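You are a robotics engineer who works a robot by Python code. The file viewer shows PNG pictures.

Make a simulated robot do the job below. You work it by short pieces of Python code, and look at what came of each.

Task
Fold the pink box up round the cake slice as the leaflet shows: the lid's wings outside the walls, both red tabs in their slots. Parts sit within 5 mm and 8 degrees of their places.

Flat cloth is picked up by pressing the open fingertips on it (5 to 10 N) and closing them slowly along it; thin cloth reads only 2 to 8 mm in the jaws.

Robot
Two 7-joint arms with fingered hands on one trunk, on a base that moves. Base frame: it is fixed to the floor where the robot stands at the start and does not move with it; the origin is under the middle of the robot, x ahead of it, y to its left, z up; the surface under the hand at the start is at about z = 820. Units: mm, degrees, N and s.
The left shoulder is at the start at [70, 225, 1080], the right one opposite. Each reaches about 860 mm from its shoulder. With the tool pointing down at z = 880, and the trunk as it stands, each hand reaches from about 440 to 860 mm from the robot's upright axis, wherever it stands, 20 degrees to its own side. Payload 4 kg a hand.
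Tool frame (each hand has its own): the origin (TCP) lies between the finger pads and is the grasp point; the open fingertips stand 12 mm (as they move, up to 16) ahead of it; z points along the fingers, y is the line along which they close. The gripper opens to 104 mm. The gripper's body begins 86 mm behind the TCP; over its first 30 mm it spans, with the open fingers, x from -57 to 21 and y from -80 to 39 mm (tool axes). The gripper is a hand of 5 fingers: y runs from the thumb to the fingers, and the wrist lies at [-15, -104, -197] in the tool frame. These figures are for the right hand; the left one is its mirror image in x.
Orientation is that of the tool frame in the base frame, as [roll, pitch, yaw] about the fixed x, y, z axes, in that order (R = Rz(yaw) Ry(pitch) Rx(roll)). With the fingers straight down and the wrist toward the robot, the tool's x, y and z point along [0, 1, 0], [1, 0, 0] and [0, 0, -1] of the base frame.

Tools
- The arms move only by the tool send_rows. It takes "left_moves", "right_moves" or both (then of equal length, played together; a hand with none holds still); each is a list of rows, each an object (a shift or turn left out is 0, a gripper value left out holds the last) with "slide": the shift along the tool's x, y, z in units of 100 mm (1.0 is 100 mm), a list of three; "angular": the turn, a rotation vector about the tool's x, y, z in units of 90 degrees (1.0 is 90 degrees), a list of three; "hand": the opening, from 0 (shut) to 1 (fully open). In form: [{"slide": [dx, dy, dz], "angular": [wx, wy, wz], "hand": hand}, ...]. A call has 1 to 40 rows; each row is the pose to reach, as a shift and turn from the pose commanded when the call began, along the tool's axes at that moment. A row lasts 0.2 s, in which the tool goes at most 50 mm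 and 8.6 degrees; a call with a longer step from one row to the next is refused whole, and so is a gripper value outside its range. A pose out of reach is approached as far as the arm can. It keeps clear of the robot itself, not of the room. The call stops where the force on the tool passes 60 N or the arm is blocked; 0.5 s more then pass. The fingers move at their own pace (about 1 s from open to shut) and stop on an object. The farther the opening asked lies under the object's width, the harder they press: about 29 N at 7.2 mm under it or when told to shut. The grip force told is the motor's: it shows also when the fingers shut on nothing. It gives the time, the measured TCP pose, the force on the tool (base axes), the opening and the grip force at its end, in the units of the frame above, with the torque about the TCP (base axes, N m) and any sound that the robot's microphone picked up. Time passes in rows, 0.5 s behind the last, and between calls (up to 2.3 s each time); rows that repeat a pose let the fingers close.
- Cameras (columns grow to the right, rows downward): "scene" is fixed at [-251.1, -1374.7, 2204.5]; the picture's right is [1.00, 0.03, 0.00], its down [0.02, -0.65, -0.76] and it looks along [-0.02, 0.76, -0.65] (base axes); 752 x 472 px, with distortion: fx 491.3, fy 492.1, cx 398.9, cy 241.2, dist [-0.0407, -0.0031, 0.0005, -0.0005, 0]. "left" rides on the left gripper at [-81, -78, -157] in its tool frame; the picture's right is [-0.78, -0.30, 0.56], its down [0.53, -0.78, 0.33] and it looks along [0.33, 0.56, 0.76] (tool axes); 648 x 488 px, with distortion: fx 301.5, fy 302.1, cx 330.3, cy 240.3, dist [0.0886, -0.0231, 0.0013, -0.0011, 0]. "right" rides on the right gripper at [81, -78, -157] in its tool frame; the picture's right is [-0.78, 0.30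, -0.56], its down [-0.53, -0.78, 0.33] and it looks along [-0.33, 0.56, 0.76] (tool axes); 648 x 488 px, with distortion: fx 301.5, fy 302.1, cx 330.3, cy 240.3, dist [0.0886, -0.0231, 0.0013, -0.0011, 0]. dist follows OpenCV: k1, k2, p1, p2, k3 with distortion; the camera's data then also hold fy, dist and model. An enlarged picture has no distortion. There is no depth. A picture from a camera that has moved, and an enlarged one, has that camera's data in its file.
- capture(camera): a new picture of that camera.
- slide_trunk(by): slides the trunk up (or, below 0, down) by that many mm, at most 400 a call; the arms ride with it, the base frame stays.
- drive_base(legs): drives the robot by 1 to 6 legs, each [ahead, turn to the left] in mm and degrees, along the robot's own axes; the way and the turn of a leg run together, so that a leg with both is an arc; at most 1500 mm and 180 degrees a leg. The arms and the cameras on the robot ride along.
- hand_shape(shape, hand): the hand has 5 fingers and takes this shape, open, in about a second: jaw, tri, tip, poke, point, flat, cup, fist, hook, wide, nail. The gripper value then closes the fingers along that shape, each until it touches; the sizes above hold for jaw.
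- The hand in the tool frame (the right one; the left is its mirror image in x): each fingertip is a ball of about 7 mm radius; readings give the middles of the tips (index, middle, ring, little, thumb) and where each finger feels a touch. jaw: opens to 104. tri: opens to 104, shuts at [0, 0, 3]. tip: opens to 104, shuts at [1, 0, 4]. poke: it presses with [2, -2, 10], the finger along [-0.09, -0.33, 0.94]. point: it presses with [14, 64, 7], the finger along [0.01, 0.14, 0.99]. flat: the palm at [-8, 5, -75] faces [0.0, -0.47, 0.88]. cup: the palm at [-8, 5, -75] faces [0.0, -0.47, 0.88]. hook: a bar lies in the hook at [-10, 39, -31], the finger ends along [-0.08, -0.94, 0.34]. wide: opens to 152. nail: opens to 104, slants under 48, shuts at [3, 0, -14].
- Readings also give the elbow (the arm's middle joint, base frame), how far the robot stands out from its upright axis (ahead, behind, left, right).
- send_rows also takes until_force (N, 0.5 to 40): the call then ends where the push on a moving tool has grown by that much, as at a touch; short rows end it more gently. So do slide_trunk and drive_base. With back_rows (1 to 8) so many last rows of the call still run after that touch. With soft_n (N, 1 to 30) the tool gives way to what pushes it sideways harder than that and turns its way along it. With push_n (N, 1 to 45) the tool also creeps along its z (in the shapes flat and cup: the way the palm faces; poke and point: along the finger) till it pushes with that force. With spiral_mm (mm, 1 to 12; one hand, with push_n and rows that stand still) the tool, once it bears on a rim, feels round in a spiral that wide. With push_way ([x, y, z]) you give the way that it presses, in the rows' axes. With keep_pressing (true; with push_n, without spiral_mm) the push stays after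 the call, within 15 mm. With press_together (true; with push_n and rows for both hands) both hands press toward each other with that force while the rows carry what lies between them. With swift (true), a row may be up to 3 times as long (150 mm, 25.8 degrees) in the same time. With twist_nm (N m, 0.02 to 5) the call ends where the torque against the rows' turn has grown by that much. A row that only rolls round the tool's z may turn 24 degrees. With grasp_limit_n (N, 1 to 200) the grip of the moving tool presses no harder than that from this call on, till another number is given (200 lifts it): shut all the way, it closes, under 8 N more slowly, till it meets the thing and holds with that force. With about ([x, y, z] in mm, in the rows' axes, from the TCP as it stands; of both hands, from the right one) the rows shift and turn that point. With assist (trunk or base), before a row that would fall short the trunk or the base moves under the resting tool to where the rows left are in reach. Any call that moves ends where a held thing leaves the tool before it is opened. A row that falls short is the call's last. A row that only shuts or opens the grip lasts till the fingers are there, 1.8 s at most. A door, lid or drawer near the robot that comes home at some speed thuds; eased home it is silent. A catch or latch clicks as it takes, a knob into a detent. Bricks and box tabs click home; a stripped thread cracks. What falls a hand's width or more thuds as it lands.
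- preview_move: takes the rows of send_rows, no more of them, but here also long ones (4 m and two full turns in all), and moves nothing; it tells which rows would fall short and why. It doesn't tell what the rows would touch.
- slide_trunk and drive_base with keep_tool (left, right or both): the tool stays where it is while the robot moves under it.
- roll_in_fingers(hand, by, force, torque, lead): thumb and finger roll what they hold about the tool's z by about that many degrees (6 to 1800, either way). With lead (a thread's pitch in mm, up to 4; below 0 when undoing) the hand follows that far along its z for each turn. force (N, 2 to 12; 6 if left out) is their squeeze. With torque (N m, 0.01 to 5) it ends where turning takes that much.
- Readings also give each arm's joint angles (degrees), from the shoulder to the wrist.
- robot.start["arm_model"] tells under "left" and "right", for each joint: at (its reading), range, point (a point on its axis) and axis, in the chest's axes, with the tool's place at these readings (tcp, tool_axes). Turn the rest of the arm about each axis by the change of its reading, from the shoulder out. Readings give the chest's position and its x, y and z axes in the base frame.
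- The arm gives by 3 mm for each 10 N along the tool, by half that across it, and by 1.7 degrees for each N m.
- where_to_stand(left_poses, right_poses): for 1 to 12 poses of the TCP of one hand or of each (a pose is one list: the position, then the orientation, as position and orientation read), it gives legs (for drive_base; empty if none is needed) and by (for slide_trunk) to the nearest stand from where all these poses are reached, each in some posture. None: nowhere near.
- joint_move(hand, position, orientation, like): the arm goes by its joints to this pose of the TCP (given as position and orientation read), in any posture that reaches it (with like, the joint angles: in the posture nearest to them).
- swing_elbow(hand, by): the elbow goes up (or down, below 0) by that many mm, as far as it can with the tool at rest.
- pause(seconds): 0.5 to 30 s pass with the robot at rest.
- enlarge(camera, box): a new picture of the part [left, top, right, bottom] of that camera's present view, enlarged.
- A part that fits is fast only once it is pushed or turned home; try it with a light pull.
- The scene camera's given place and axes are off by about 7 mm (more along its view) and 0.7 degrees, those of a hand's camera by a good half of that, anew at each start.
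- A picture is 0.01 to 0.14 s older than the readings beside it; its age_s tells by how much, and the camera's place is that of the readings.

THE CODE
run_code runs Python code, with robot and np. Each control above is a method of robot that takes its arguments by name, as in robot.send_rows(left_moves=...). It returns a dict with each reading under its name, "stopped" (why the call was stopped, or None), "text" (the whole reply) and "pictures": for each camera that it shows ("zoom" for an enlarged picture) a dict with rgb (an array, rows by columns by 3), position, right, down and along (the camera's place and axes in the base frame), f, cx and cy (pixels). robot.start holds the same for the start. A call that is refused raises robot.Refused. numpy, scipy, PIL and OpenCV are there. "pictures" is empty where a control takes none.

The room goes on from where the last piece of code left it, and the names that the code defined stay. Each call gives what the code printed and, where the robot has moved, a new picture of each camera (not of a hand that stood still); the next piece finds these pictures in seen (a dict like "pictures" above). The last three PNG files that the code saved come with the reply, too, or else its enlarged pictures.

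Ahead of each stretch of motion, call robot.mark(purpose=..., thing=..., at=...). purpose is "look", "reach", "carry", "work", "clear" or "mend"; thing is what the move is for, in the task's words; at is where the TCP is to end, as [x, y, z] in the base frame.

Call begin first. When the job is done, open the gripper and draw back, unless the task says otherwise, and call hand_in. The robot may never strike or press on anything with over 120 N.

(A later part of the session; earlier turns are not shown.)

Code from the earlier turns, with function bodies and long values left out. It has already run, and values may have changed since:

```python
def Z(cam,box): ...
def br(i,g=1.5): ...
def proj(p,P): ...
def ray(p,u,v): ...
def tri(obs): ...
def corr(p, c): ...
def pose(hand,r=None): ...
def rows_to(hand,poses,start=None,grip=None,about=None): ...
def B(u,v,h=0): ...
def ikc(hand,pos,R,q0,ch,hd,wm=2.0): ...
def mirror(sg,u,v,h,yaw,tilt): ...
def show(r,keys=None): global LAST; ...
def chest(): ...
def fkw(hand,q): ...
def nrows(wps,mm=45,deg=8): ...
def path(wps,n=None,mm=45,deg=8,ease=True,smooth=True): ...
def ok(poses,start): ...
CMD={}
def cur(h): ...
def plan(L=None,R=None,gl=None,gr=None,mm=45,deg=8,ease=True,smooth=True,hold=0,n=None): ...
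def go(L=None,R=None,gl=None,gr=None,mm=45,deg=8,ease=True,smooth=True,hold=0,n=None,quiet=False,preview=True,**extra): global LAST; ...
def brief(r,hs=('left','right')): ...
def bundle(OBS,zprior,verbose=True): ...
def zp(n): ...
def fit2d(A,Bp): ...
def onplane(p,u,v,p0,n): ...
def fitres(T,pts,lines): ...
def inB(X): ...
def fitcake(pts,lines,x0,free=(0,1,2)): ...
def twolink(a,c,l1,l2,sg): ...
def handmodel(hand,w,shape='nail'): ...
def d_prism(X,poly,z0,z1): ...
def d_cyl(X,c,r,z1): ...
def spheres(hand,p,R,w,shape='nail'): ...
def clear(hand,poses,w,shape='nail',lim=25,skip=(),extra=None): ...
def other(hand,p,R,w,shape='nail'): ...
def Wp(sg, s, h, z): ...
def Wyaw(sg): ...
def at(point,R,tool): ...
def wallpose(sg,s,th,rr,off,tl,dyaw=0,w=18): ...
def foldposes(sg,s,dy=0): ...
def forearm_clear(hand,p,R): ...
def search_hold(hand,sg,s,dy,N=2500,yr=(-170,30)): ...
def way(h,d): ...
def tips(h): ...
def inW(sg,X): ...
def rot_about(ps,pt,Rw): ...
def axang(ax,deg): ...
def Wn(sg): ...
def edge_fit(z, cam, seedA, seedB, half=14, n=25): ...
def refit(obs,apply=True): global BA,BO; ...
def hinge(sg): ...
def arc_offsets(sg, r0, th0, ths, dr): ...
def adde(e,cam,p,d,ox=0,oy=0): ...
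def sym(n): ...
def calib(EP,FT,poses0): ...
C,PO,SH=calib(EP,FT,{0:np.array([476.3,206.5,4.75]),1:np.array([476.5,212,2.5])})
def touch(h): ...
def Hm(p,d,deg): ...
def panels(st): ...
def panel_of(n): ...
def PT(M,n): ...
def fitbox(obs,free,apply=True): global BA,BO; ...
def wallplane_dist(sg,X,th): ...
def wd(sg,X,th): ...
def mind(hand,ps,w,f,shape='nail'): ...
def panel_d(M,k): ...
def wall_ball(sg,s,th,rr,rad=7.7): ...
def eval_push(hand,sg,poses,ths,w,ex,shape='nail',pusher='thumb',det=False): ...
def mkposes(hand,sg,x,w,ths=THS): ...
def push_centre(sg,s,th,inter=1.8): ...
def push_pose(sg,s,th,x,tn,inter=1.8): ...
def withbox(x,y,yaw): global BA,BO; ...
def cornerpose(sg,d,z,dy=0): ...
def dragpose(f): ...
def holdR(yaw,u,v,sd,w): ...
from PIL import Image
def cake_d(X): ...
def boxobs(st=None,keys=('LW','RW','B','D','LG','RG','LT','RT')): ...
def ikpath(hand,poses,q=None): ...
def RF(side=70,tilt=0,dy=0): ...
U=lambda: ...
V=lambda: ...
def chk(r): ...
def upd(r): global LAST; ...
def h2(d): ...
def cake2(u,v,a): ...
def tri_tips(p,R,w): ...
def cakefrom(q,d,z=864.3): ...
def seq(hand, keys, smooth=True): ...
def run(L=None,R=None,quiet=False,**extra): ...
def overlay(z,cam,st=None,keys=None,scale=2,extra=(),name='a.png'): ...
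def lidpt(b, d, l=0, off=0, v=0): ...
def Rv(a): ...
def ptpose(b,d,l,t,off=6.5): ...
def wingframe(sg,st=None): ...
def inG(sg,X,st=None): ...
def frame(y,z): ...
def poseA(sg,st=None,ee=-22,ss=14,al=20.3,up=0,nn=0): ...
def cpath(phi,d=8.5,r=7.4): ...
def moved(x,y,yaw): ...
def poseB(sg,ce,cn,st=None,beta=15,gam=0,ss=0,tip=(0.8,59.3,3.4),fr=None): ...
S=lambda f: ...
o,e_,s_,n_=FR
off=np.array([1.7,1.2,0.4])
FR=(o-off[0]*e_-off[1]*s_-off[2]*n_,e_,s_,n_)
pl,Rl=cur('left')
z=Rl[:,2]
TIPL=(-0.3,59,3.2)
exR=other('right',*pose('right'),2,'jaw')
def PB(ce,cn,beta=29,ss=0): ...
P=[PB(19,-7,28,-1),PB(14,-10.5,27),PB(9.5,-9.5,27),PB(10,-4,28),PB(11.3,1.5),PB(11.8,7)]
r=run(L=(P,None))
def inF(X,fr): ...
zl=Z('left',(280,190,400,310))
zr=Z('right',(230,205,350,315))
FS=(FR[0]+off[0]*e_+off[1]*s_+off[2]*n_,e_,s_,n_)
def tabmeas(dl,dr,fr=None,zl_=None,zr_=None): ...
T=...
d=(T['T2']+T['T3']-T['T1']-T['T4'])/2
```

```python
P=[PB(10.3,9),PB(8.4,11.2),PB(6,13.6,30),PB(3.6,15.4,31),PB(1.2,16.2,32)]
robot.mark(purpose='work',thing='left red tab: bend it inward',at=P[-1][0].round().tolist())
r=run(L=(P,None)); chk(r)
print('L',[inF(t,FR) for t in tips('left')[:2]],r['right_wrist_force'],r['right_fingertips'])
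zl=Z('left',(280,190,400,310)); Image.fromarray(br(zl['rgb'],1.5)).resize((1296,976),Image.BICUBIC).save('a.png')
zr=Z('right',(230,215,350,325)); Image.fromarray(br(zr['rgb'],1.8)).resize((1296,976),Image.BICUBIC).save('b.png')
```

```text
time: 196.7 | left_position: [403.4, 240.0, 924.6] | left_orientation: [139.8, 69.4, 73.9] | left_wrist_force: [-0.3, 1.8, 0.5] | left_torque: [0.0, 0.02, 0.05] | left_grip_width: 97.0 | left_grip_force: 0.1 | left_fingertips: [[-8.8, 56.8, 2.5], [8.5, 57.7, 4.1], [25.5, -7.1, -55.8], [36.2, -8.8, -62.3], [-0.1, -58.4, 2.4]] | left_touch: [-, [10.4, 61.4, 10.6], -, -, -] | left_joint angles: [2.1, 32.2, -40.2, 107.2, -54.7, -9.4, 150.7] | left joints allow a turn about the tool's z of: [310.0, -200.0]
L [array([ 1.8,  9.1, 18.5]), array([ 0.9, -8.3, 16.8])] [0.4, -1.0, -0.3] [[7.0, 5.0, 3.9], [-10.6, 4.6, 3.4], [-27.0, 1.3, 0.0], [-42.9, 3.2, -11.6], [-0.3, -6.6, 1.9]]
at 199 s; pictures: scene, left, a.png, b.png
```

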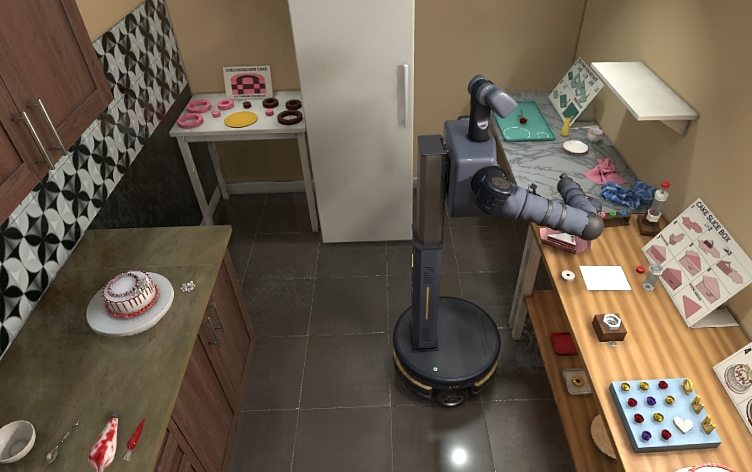

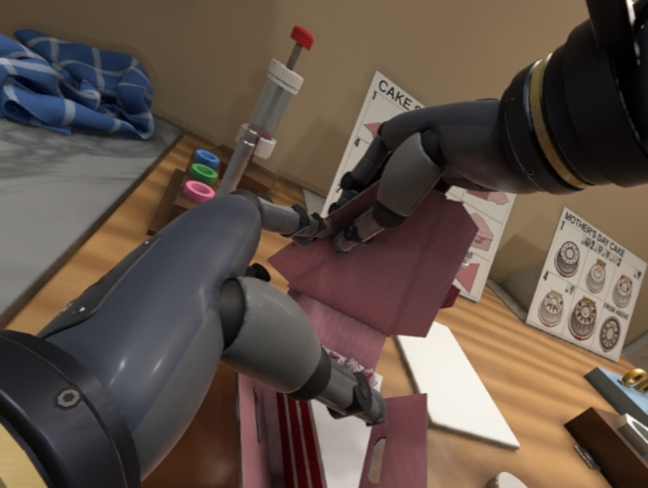

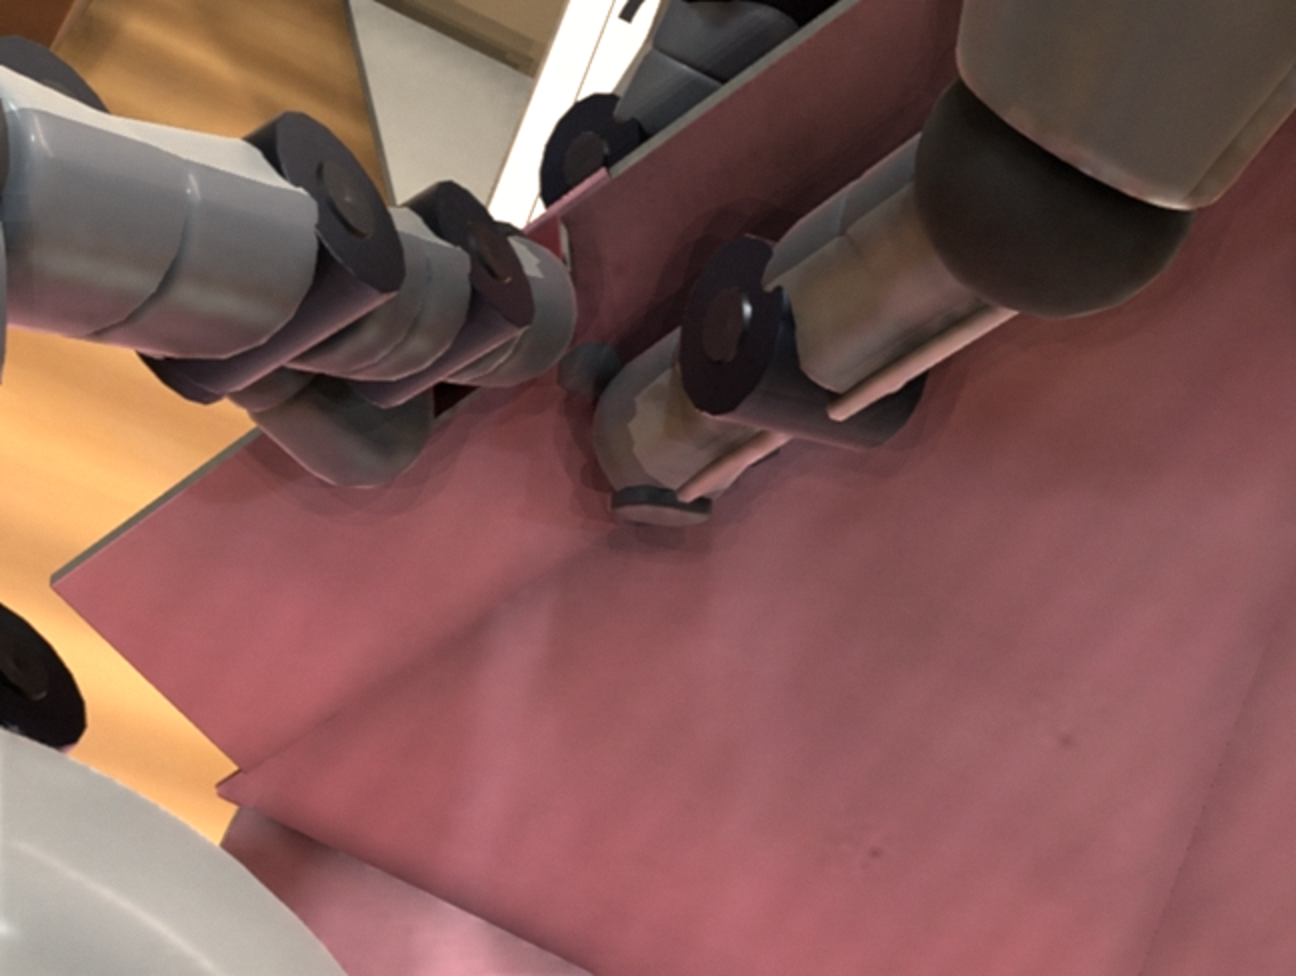

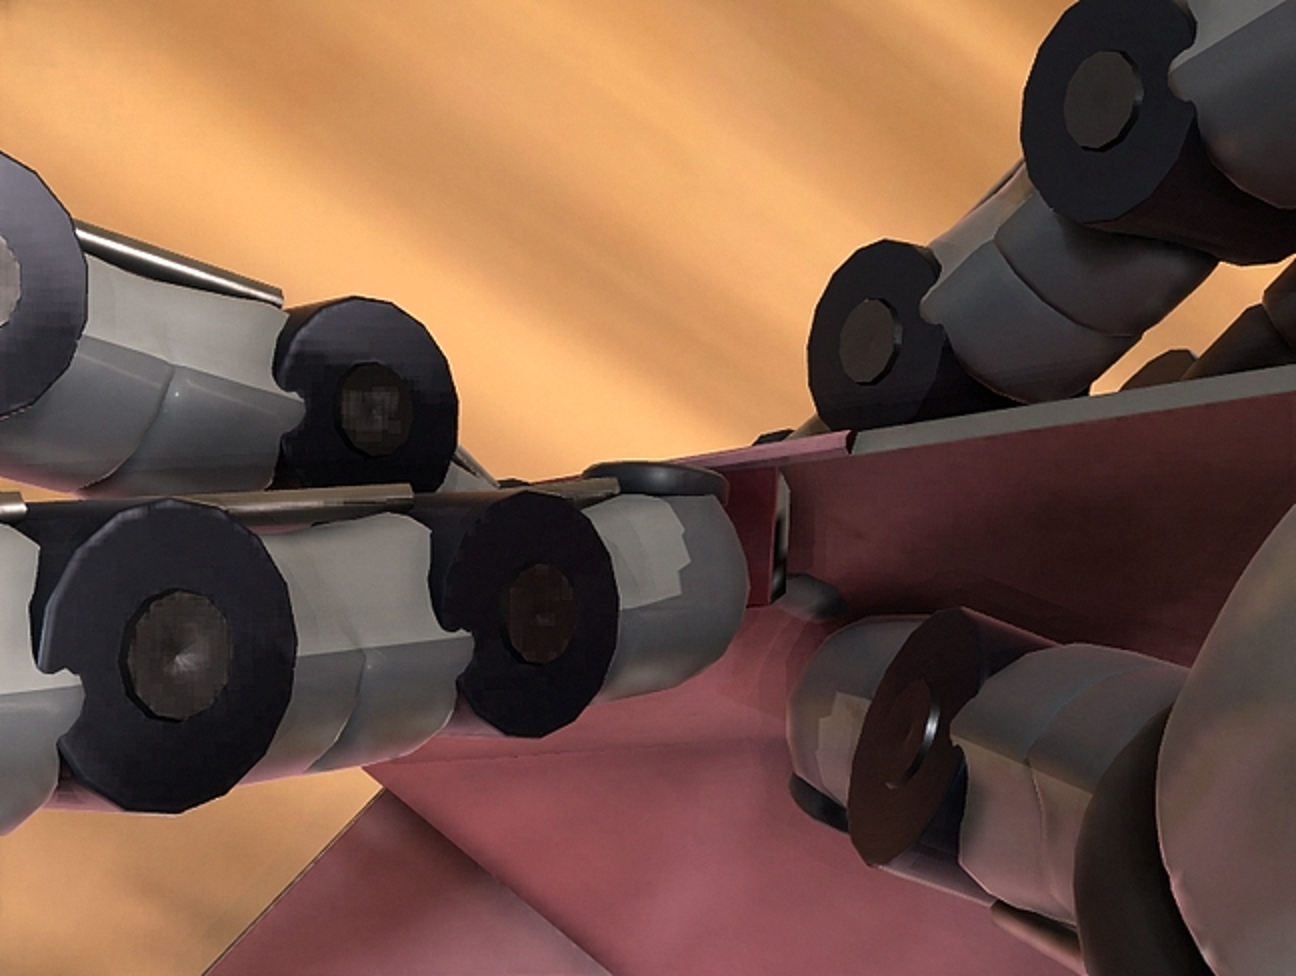

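```python
T=tabmeas({'T4o':(558,218),'T3o':(567,270),'stepi':(610,182),'stepo':(605,168),'Lid':(217,792),'idx':(500,310)},{'T4o':(775,468),'T3o':(773,603),'stepi':(850,455),'stepo':(848,431),'Lid':(362,767),'idx':(643,590)})
ql=corr(zl,C['left']); qr=corr(zr,C['right'])
def onplane(q,uv,P0,N): d=ray(q,*uv); return q['position']+d*((P0-q['position'])@N)/(d@N)
def ons(q,uv,s,fr): return inF(onplane(q,h2({'a':uv})['a'],fr[0]+s*fr[2],fr[2]),fr)
print('right-only: T4o',ons(qr,(775,468),14.6,FS),'T3o',ons(qr,(773,603),10,FS),'T4i',ons(qr,(790,485),14.6,FS),'T3i',ons(qr,(786,595),10,FS))
print('Gbo left',ons(ql,(50,583),-51.5,FS))
```

```text
T4o [ 0.3 13.2  6.1] [0.6, 0.6]
T3o [-3.3 13.6 13.5] [0.9, 0.9]
stepi [ 0.  19.1  5.5] [0.6, 0.6]
stepo [ 1.3 19.4  4.8] [0.7, 0.7]
Lid [-33.2 -64.7  -4. ] [1.2, 1.2]
idx [-0.9  6.3 15.2] [0.3, 0.3]
right-only: T4o [ 2.  14.6  7.6] T3o [-7.  10.  10.1] T4i [ 0.3 14.6  7.3] T3i [-7.5 10.   8.8]
Gbo left [  1.  -51.5   8.8]
at 199 s; pictures: none, as the robot has not moved
```

```python
zr2=Z('right',(120,230,480,488)); zl2=Z('left',(230,150,520,488))
Image.fromarray(br(zr2['rgb'],1.4)).resize((1296,976),Image.BICUBIC).save('b.png'); Image.fromarray(br(zl2['rgb'],1.4)).resize((1296,976),Image.BICUBIC).save('a.png')
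```

```text
at 202 s; pictures: b.png, a.png
```

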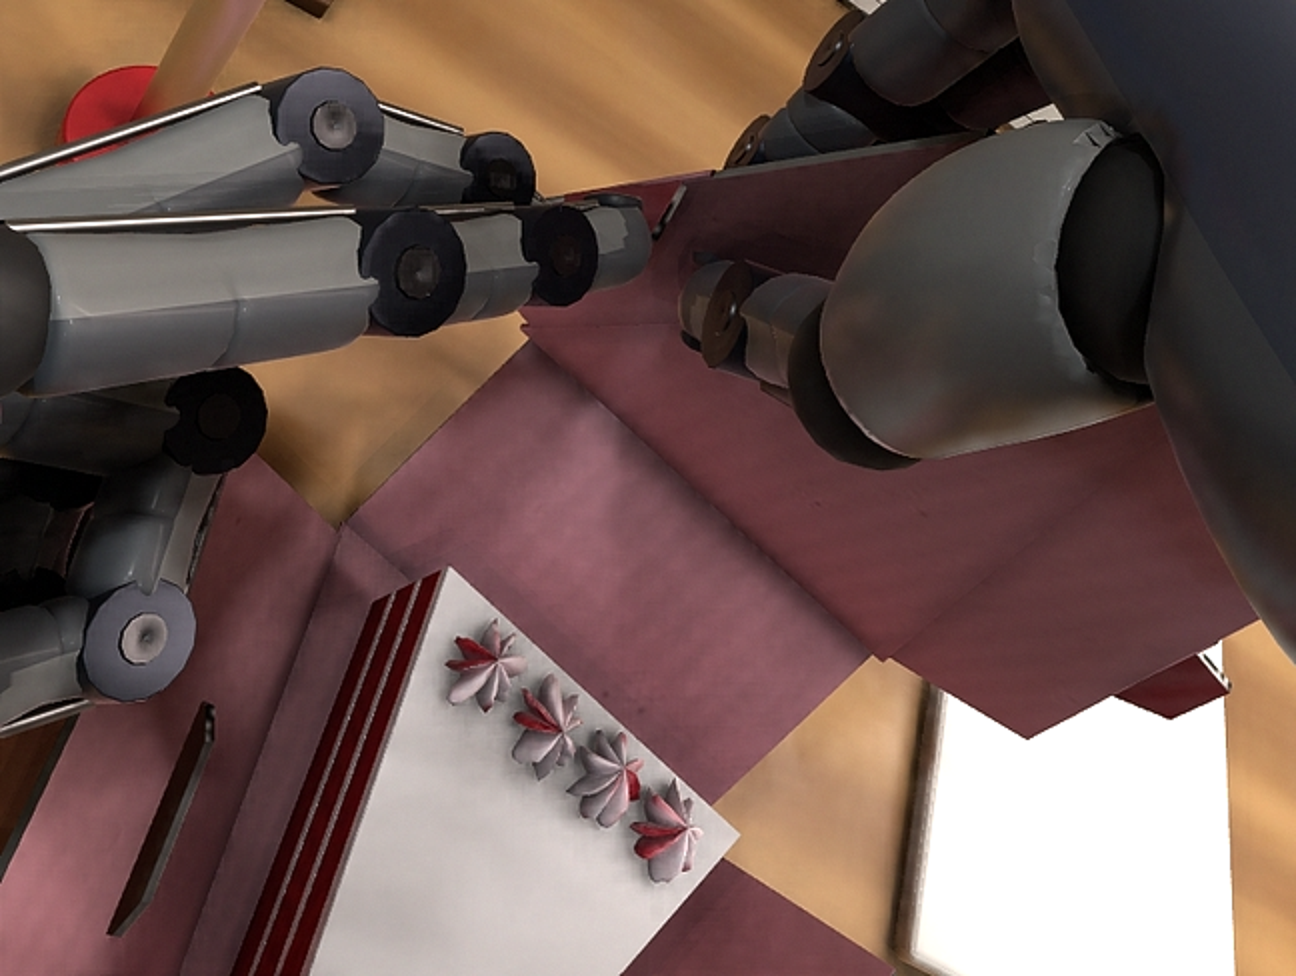

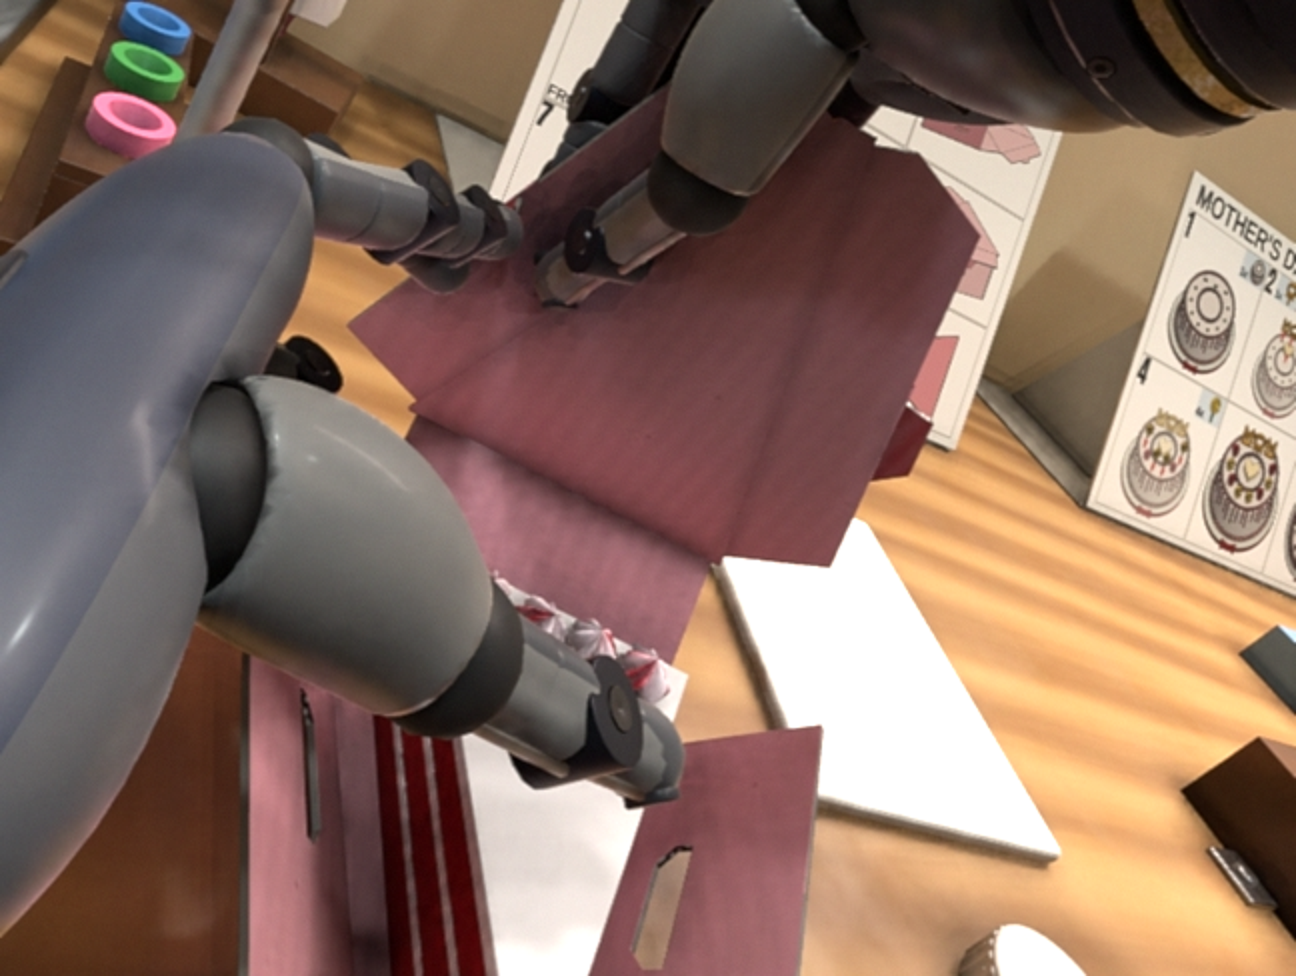

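```python
zl=Z('left',(280,190,400,310)); Image.fromarray(br(zl['rgb'],1.5)).resize((1296,976),Image.BICUBIC).save('a.png')
zr=Z('right',(230,215,350,325)); Image.fromarray(br(zr['rgb'],1.8)).resize((1296,976),Image.BICUBIC).save('b.png')
print(zl['position'],zl2['position'],zr['position'],zr2['position'])
```

```text
[ 260.2  319.2 1023.7] [ 260.1  319.3 1023.1] [ 364.6  300.8 1082.1] [ 364.3  300.7 1082.1]
at 205 s; pictures: a.png, b.png
```

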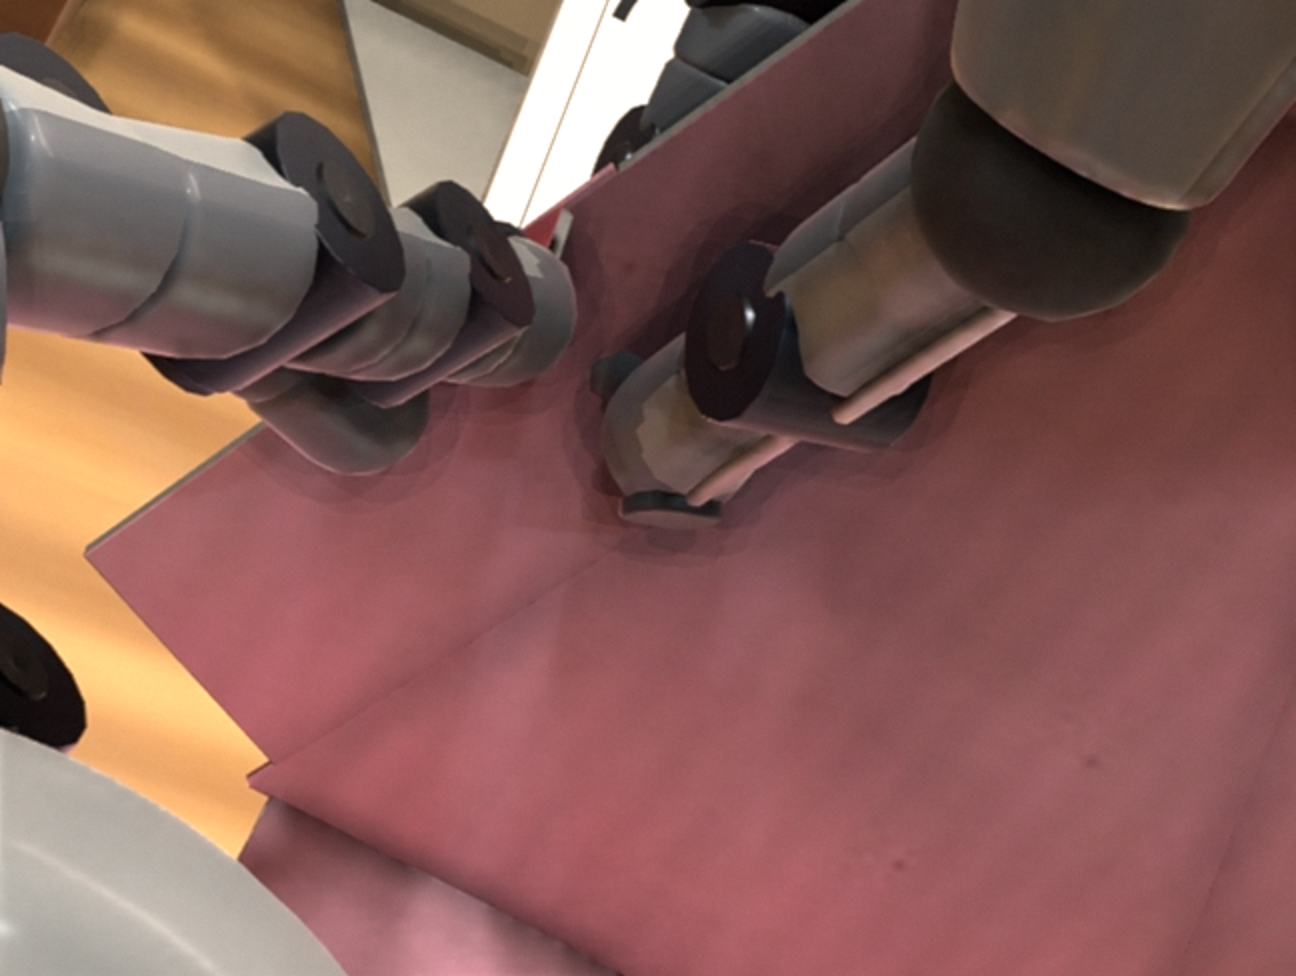

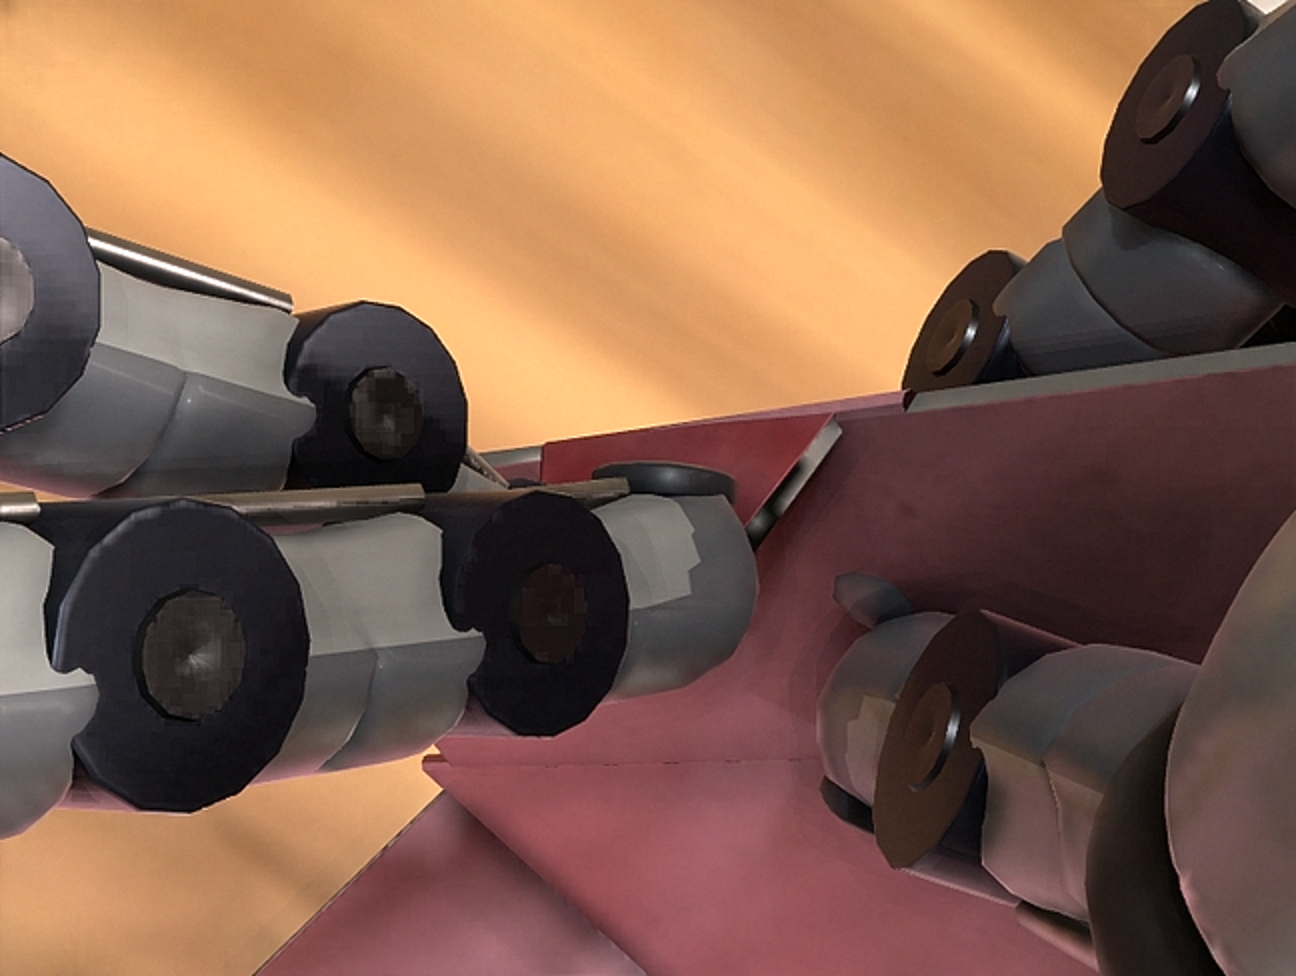

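```python
qr=corr(zr,C['right']); ql=corr(zl,C['left'])
def edge_img(q,psi,root=(0,14.7,3),fr=None):
    fr=fr or FS; a=np.radians(psi); W=lambda c:fr[0]+c[0]*fr[1]+c[1]*fr[2]+c[2]*fr[3]
    r0=np.array(root,float); r1=r0+[9.7*np.cos(a),-4.7,9.7*np.sin(a)]; uv=proj(q,[W(r0),W(r1)])*2; d=uv[1]-uv[0]; return d.round(),np.degrees(np.arctan2(d[0],d[1])).round()
for psi in range(70,171,10): print(psi,edge_img(qr,psi),edge_img(ql,psi))
print('now right',np.degrees(np.arctan2(750-832,530-414)),'before',np.degrees(np.arctan2(-2,135)))
T=tabmeas({'T4o':(562,209),'stepi':(618,174),'stepo':(612,163),'Lid':(247,777),'idx':(500,310)},{'T4o':(832,414),'stepi':(907,412),'stepo':(905,391),'Lid':(422,758),'idx':(653,590)})
```

```text
70 (array([-145.,   63.]), np.float64(-67.0)) (array([-68.,  43.]), np.float64(-58.0))
80 (array([-135.,   86.]), np.float64(-58.0)) (array([-57.,  58.]), np.float64(-44.0))
90 (array([-123.,  107.]), np.float64(-49.0)) (array([-45.,  72.]), np.float64(-32.0))
100 (array([-108.,  125.]), np.float64(-41.0)) (array([-33.,  84.]), np.float64(-21.0))
110 (array([-92., 139.]), np.float64(-34.0)) (array([-22.,  95.]), np.float64(-13.0))
120 (array([-75., 149.]), np.float64(-27.0)) (array([-11., 103.]), np.float64(-6.0))
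130 (array([-58., 155.]), np.float64(-20.0)) (array([ -1., 110.]), np.float64(-0.0))
140 (array([-40., 156.]), np.float64(-14.0)) (array([  8., 113.]), np.float64(4.0))
150 (array([-23., 152.]), np.float64(-9.0)) (array([ 15., 114.]), np.float64(8.0))
160 (array([ -8., 144.]), np.float64(-3.0)) (array([ 21., 112.]), np.float64(10.0))
170 (array([  6., 132.]), np.float64(3.0)) (array([ 24., 108.]), np.float64(13.0))
now right -35.25635871296284 before -0.8487642715535872
T4o [-2.  13.  -0.6] [0.6, 0.6]
stepi [-2.3 19.7  0.1] [0.6, 0.6]
stepo [-1.3 19.7 -0.9] [0.6, 0.6]
Lid [-35.9 -60.9  -6.5] [0.9, 0.9]
idx [-1.4  7.7 16. ] [0.2, 0.2]
at 205 s; pictures: none, as the robot has not moved
```

```python
P=[PB(6,18,32),PB(14,21,32),PB(24,25,32)]
robot.mark(purpose='clear',thing='left red tab',at=P[-1][0].round().tolist())
r=run(L=(P,None)); chk(r)
print(r['right_fingertips'],r['right_grip_force'])
zl=Z('left',(290,170,410,290)); Image.fromarray(br(zl['rgb'],1.5)).resize((1296,976),Image.BICUBIC).save('a.png')
zr=Z('right',(230,215,350,325)); Image.fromarray(br(zr['rgb'],1.8)).resize((1296,976),Image.BICUBIC).save('b.png')
```

```text
time: 206.8 | left_position: [396.7, 260.2, 932.1] | left_orientation: [139.8, 69.5, 73.5] | left_wrist_force: [-1.1, -0.4, 0.6] | left_torque: [-0.01, 0.02, 0.04] | left_grip_width: 97.8 | left_grip_force: 0.1 | left_fingertips: [[-8.8, 56.8, 2.5], [8.3, 59.5, 3.4], [25.5, -7.1, -55.8], [36.2, -8.8, -62.3], [-0.1, -58.4, 2.4]] | left_joint angles: [0.4, 35.5, -37.8, 109.5, -53.1, -8.0, 151.2] | left joints allow a turn about the tool's z of: [360.0, -200.0]
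[[5.7, 5.3, 3.7], [-11.9, 3.6, 2.7], [-28.0, 0.6, -1.2], [-42.9, 3.2, -11.6], [-0.3, -6.6, 1.9]] 20.1
at 209 s; pictures: scene, left, a.png, b.png
```

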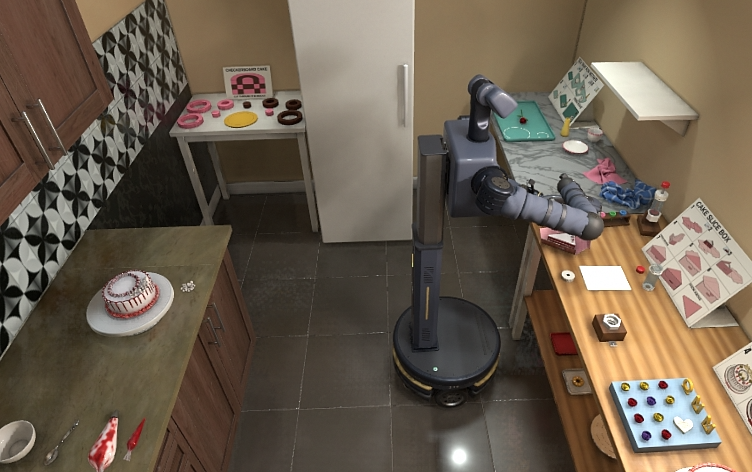

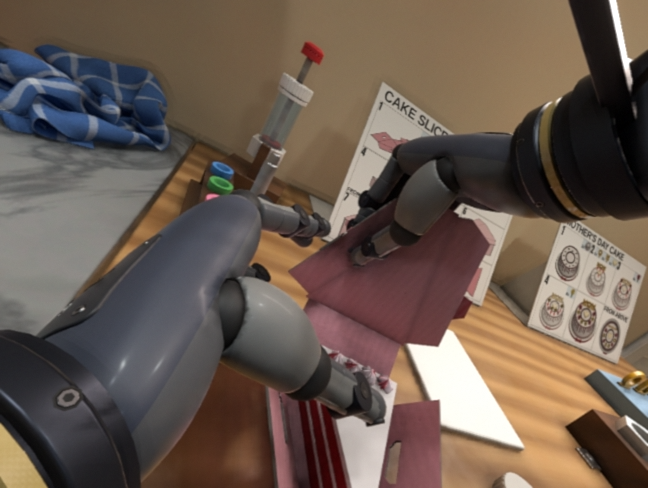

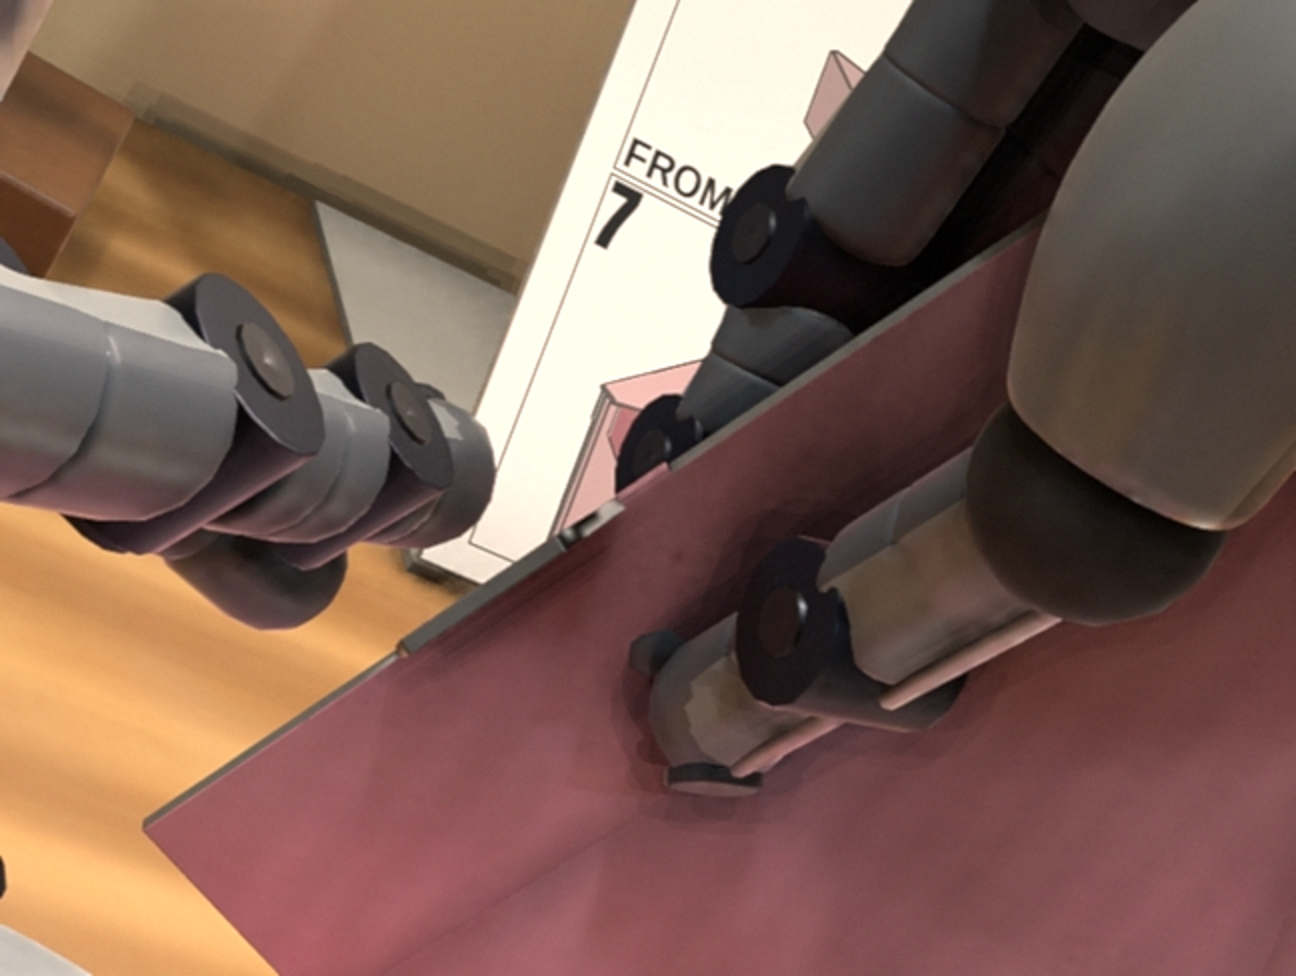

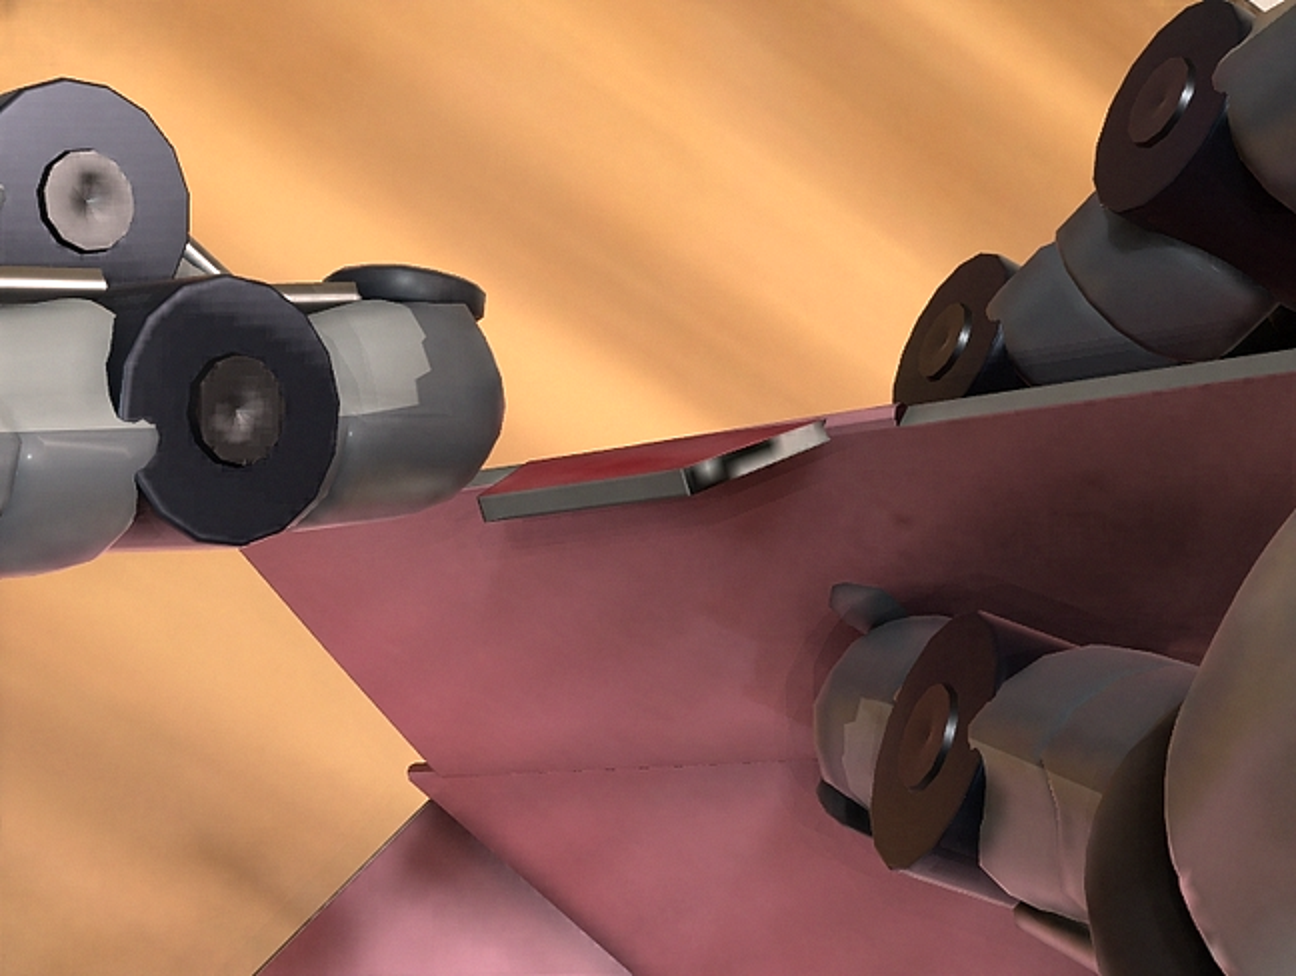

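```python
T=tabmeas({'T4o':(618,499),'T4i':(624,511),'T3o':(557,536),'T3i':(565,550),'T2o':(404,641),'T2i':(411,654),'stepi':(670,472),'stepo':(665,463),'idx':(420,470)},{'T4o':(824,420),'T4i':(830,443),'T3o':(688,467),'T3i':(694,494),'T2o':(479,496),'T2i':(485,521),'stepi':(900,426),'stepo':(897,404),'idx':(395,405)})
d=(T['T3o']+T['T3i']-T['T4o']-T['T4i'])/2; print('tab dir',np.degrees(np.arctan2(d[2],d[0])),d)
d=(T['T3o']+T['T2o']-T['T3i']-T['T2i'])/2; print('normal dir',np.degrees(np.arctan2(d[2],d[0])),d)
qr=corr(zr,C['right']); print('lid corner',ons(qr,(408,772),-60.9,FS),'hinge',ons(qr,(800,760),-8,FS))
print('L',[inF(t,FR) for t in tips('left')[:2]])
```

```text
T4o [-0.9 13.7  1.5] [0.3, 0.3]
T4i [-2.2 13.5  2. ] [0.2, 0.2]
T3o [2.7 8.9 9.3] [0.2, 0.2]
T3i [ 1.2  8.8 10.2] [0.1, 0.1]
T2o [  2.8 -10.8   9.3] [0.3, 0.3]
T2i [  1.4 -10.9  10.1] [0.2, 0.2]
stepi [-1.6 19.9  2.1] [0.1, 0.1]
stepo [-0.8 19.8  1.1] [0.3, 0.3]
idx [21.4  8.6 24.7] [0.2, 0.2]
tab dir 66.37062226934319 [ 3.5  -4.75  8.  ]
normal dir -30.379126011368307 [ 1.45  0.1  -0.85]
lid corner [-34.5 -60.9  -4. ] hinge [-30.4  -8.    1.9]
L [array([22. , 10. , 27.8]), array([22.6, -7. , 24.9])]
at 209 s; pictures: none, as the robot has not moved
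```

```python
P=[PB(18,13,31),PB(13.5,9,31),PB(9.5,11.5,32),PB(5,14,33),PB(1,14,34),PB(-2,13,35),PB(-3.5,12,35)]+[PB(-3.5,12,35)]*4
robot.mark(purpose='work',thing='left red tab: fold it over to set its crease',at=P[-1][0].round().tolist())
r=run(L=(P,None)); chk(r)
print('L',[inF(t,FR) for t in tips('left')[:2]],r['right_fingertips'])
zl=Z('left',(280,190,400,310)); Image.fromarray(br(zl['rgb'],1.5)).resize((1296,976),Image.BICUBIC).save('a.png')
zr=Z('right',(230,215,350,325)); Image.fromarray(br(zr['rgb'],1.8)).resize((1296,976),Image.BICUBIC).save('b.png')
```

```text
time: 212.6 | left_position: [408.2, 230.0, 921.1] | left_orientation: [137.3, 69.7, 74.0] | left_wrist_force: [-0.4, 0.5, -0.3] | left_mean force: [-0.76, 0.48, -0.26] | left_torque: [0.0, -0.01, 0.0] | left_grip_width: 97.7 | left_grip_force: 0.1 | left_fingertips: [[-7.5, 57.1, 3.3], [9.2, 58.4, 4.1], [25.5, -7.1, -55.8], [36.2, -8.8, -62.3], [-0.1, -58.4, 2.4]] | left_touch: [-, [5.1, 61.1, 11.6], -, -, -] | left_joint angles: [-0.1, 27.4, -38.0, 106.2, -56.3, -9.9, 147.9] | left joints allow a turn about the tool's z of: [300.0, -160.0]
L [array([-6.4,  7.2, 13. ]), array([-6.3, -9.5, 11.4])] [[5.4, 5.6, 3.0], [-11.9, 3.6, 2.7], [-27.7, 0.6, -0.1], [-42.9, 3.2, -11.6], [-0.3, -6.6, 1.9]]
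at 215 s; pictures: scene, left, a.png, b.png
```

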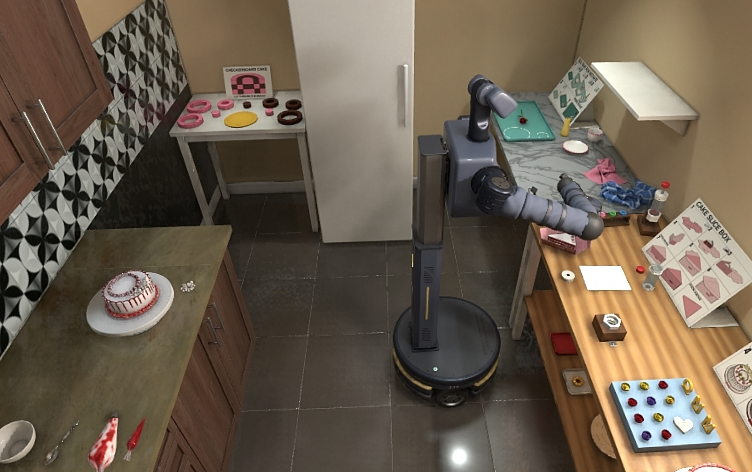

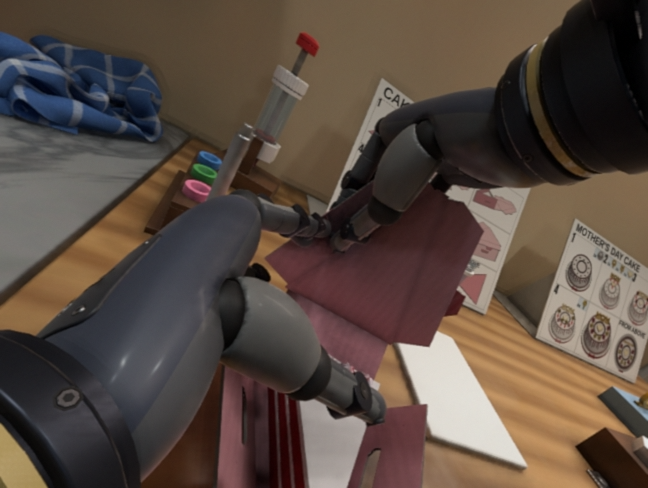

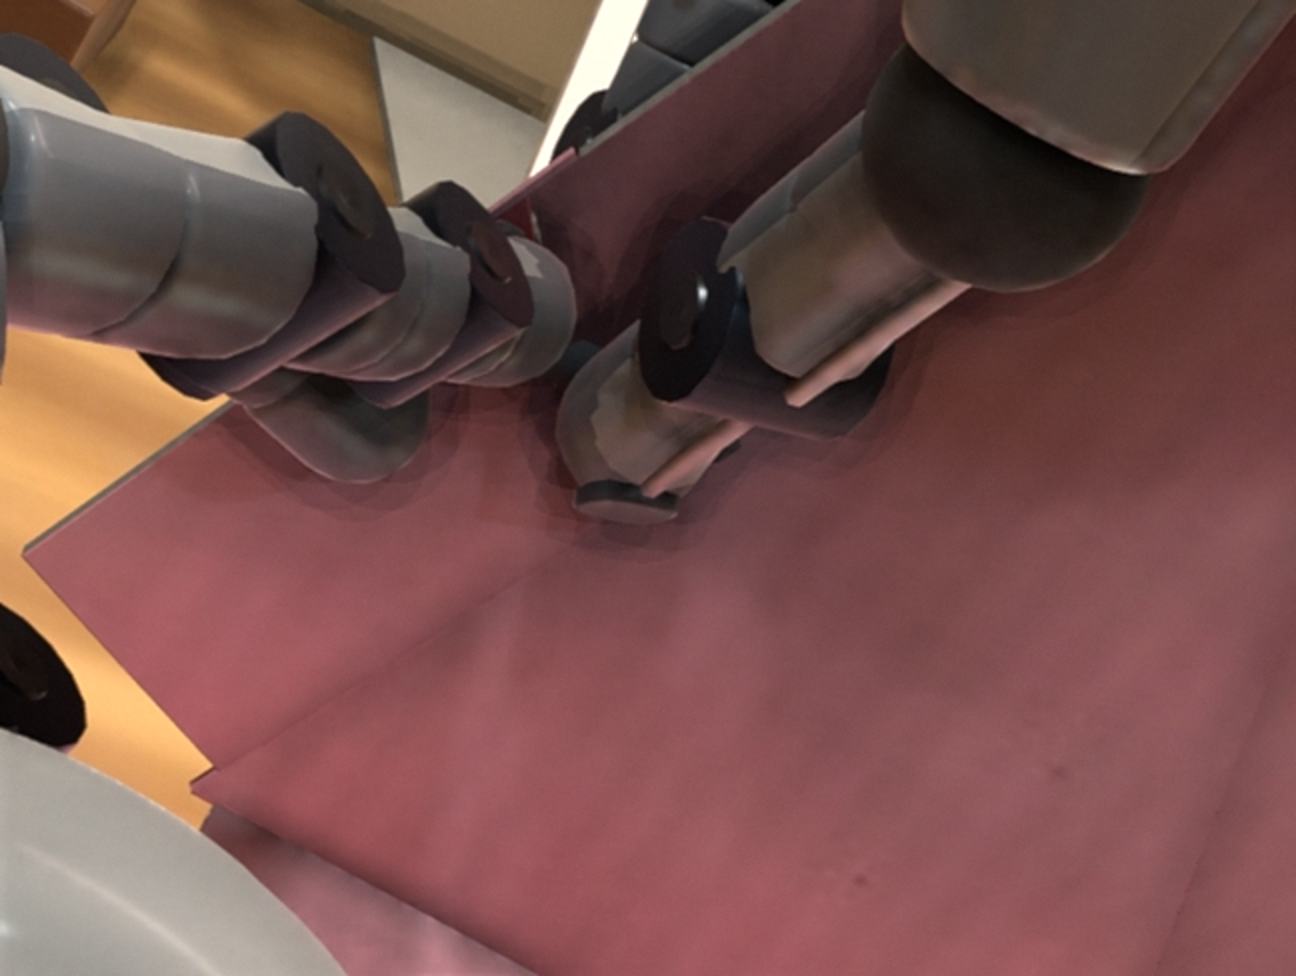

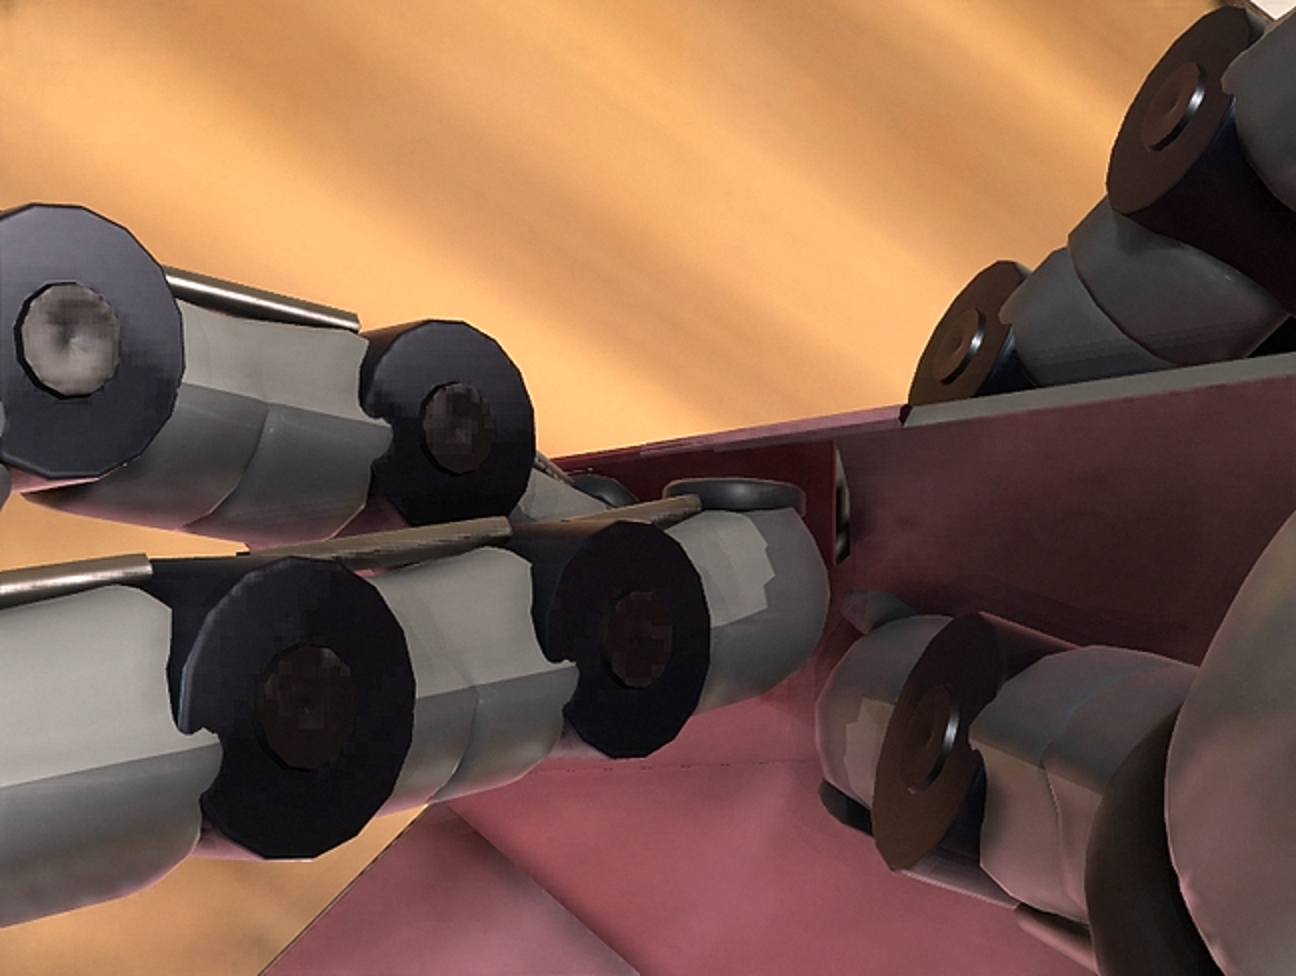

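```python
P=[PB(1,16,35),PB(10,19,34),PB(22,23,33)]
robot.mark(purpose='clear',thing='left red tab',at=P[-1][0].round().tolist())
r=run(L=(P,None)); chk(r)
zl=Z('left',(290,170,410,290)); Image.fromarray(br(zl['rgb'],1.5)).resize((1296,976),Image.BICUBIC).save('a.png')
zr=Z('right',(230,215,350,325)); Image.fromarray(br(zr['rgb'],1.8)).resize((1296,976),Image.BICUBIC).save('b.png')
```

```text
time: 217.3 | left_position: [400.6, 258.0, 931.9] | left_orientation: [138.8, 69.2, 73.7] | left_wrist_force: [-0.1, -0.4, 0.4] | left_torque: [-0.02, 0.01, 0.02] | left_grip_width: 97.9 | left_grip_force: 0.0 | left_fingertips: [[-7.5, 57.1, 3.3], [8.8, 59.9, 3.5], [25.5, -7.1, -55.8], [36.2, -8.8, -62.3], [-0.1, -58.4, 2.4]] | left_joint angles: [-0.4, 33.7, -36.8, 109.2, -52.5, -8.1, 148.8] | left joints allow a turn about the tool's z of: [310.0, -200.0]
at 219 s; pictures: scene, left, a.png, b.png
```

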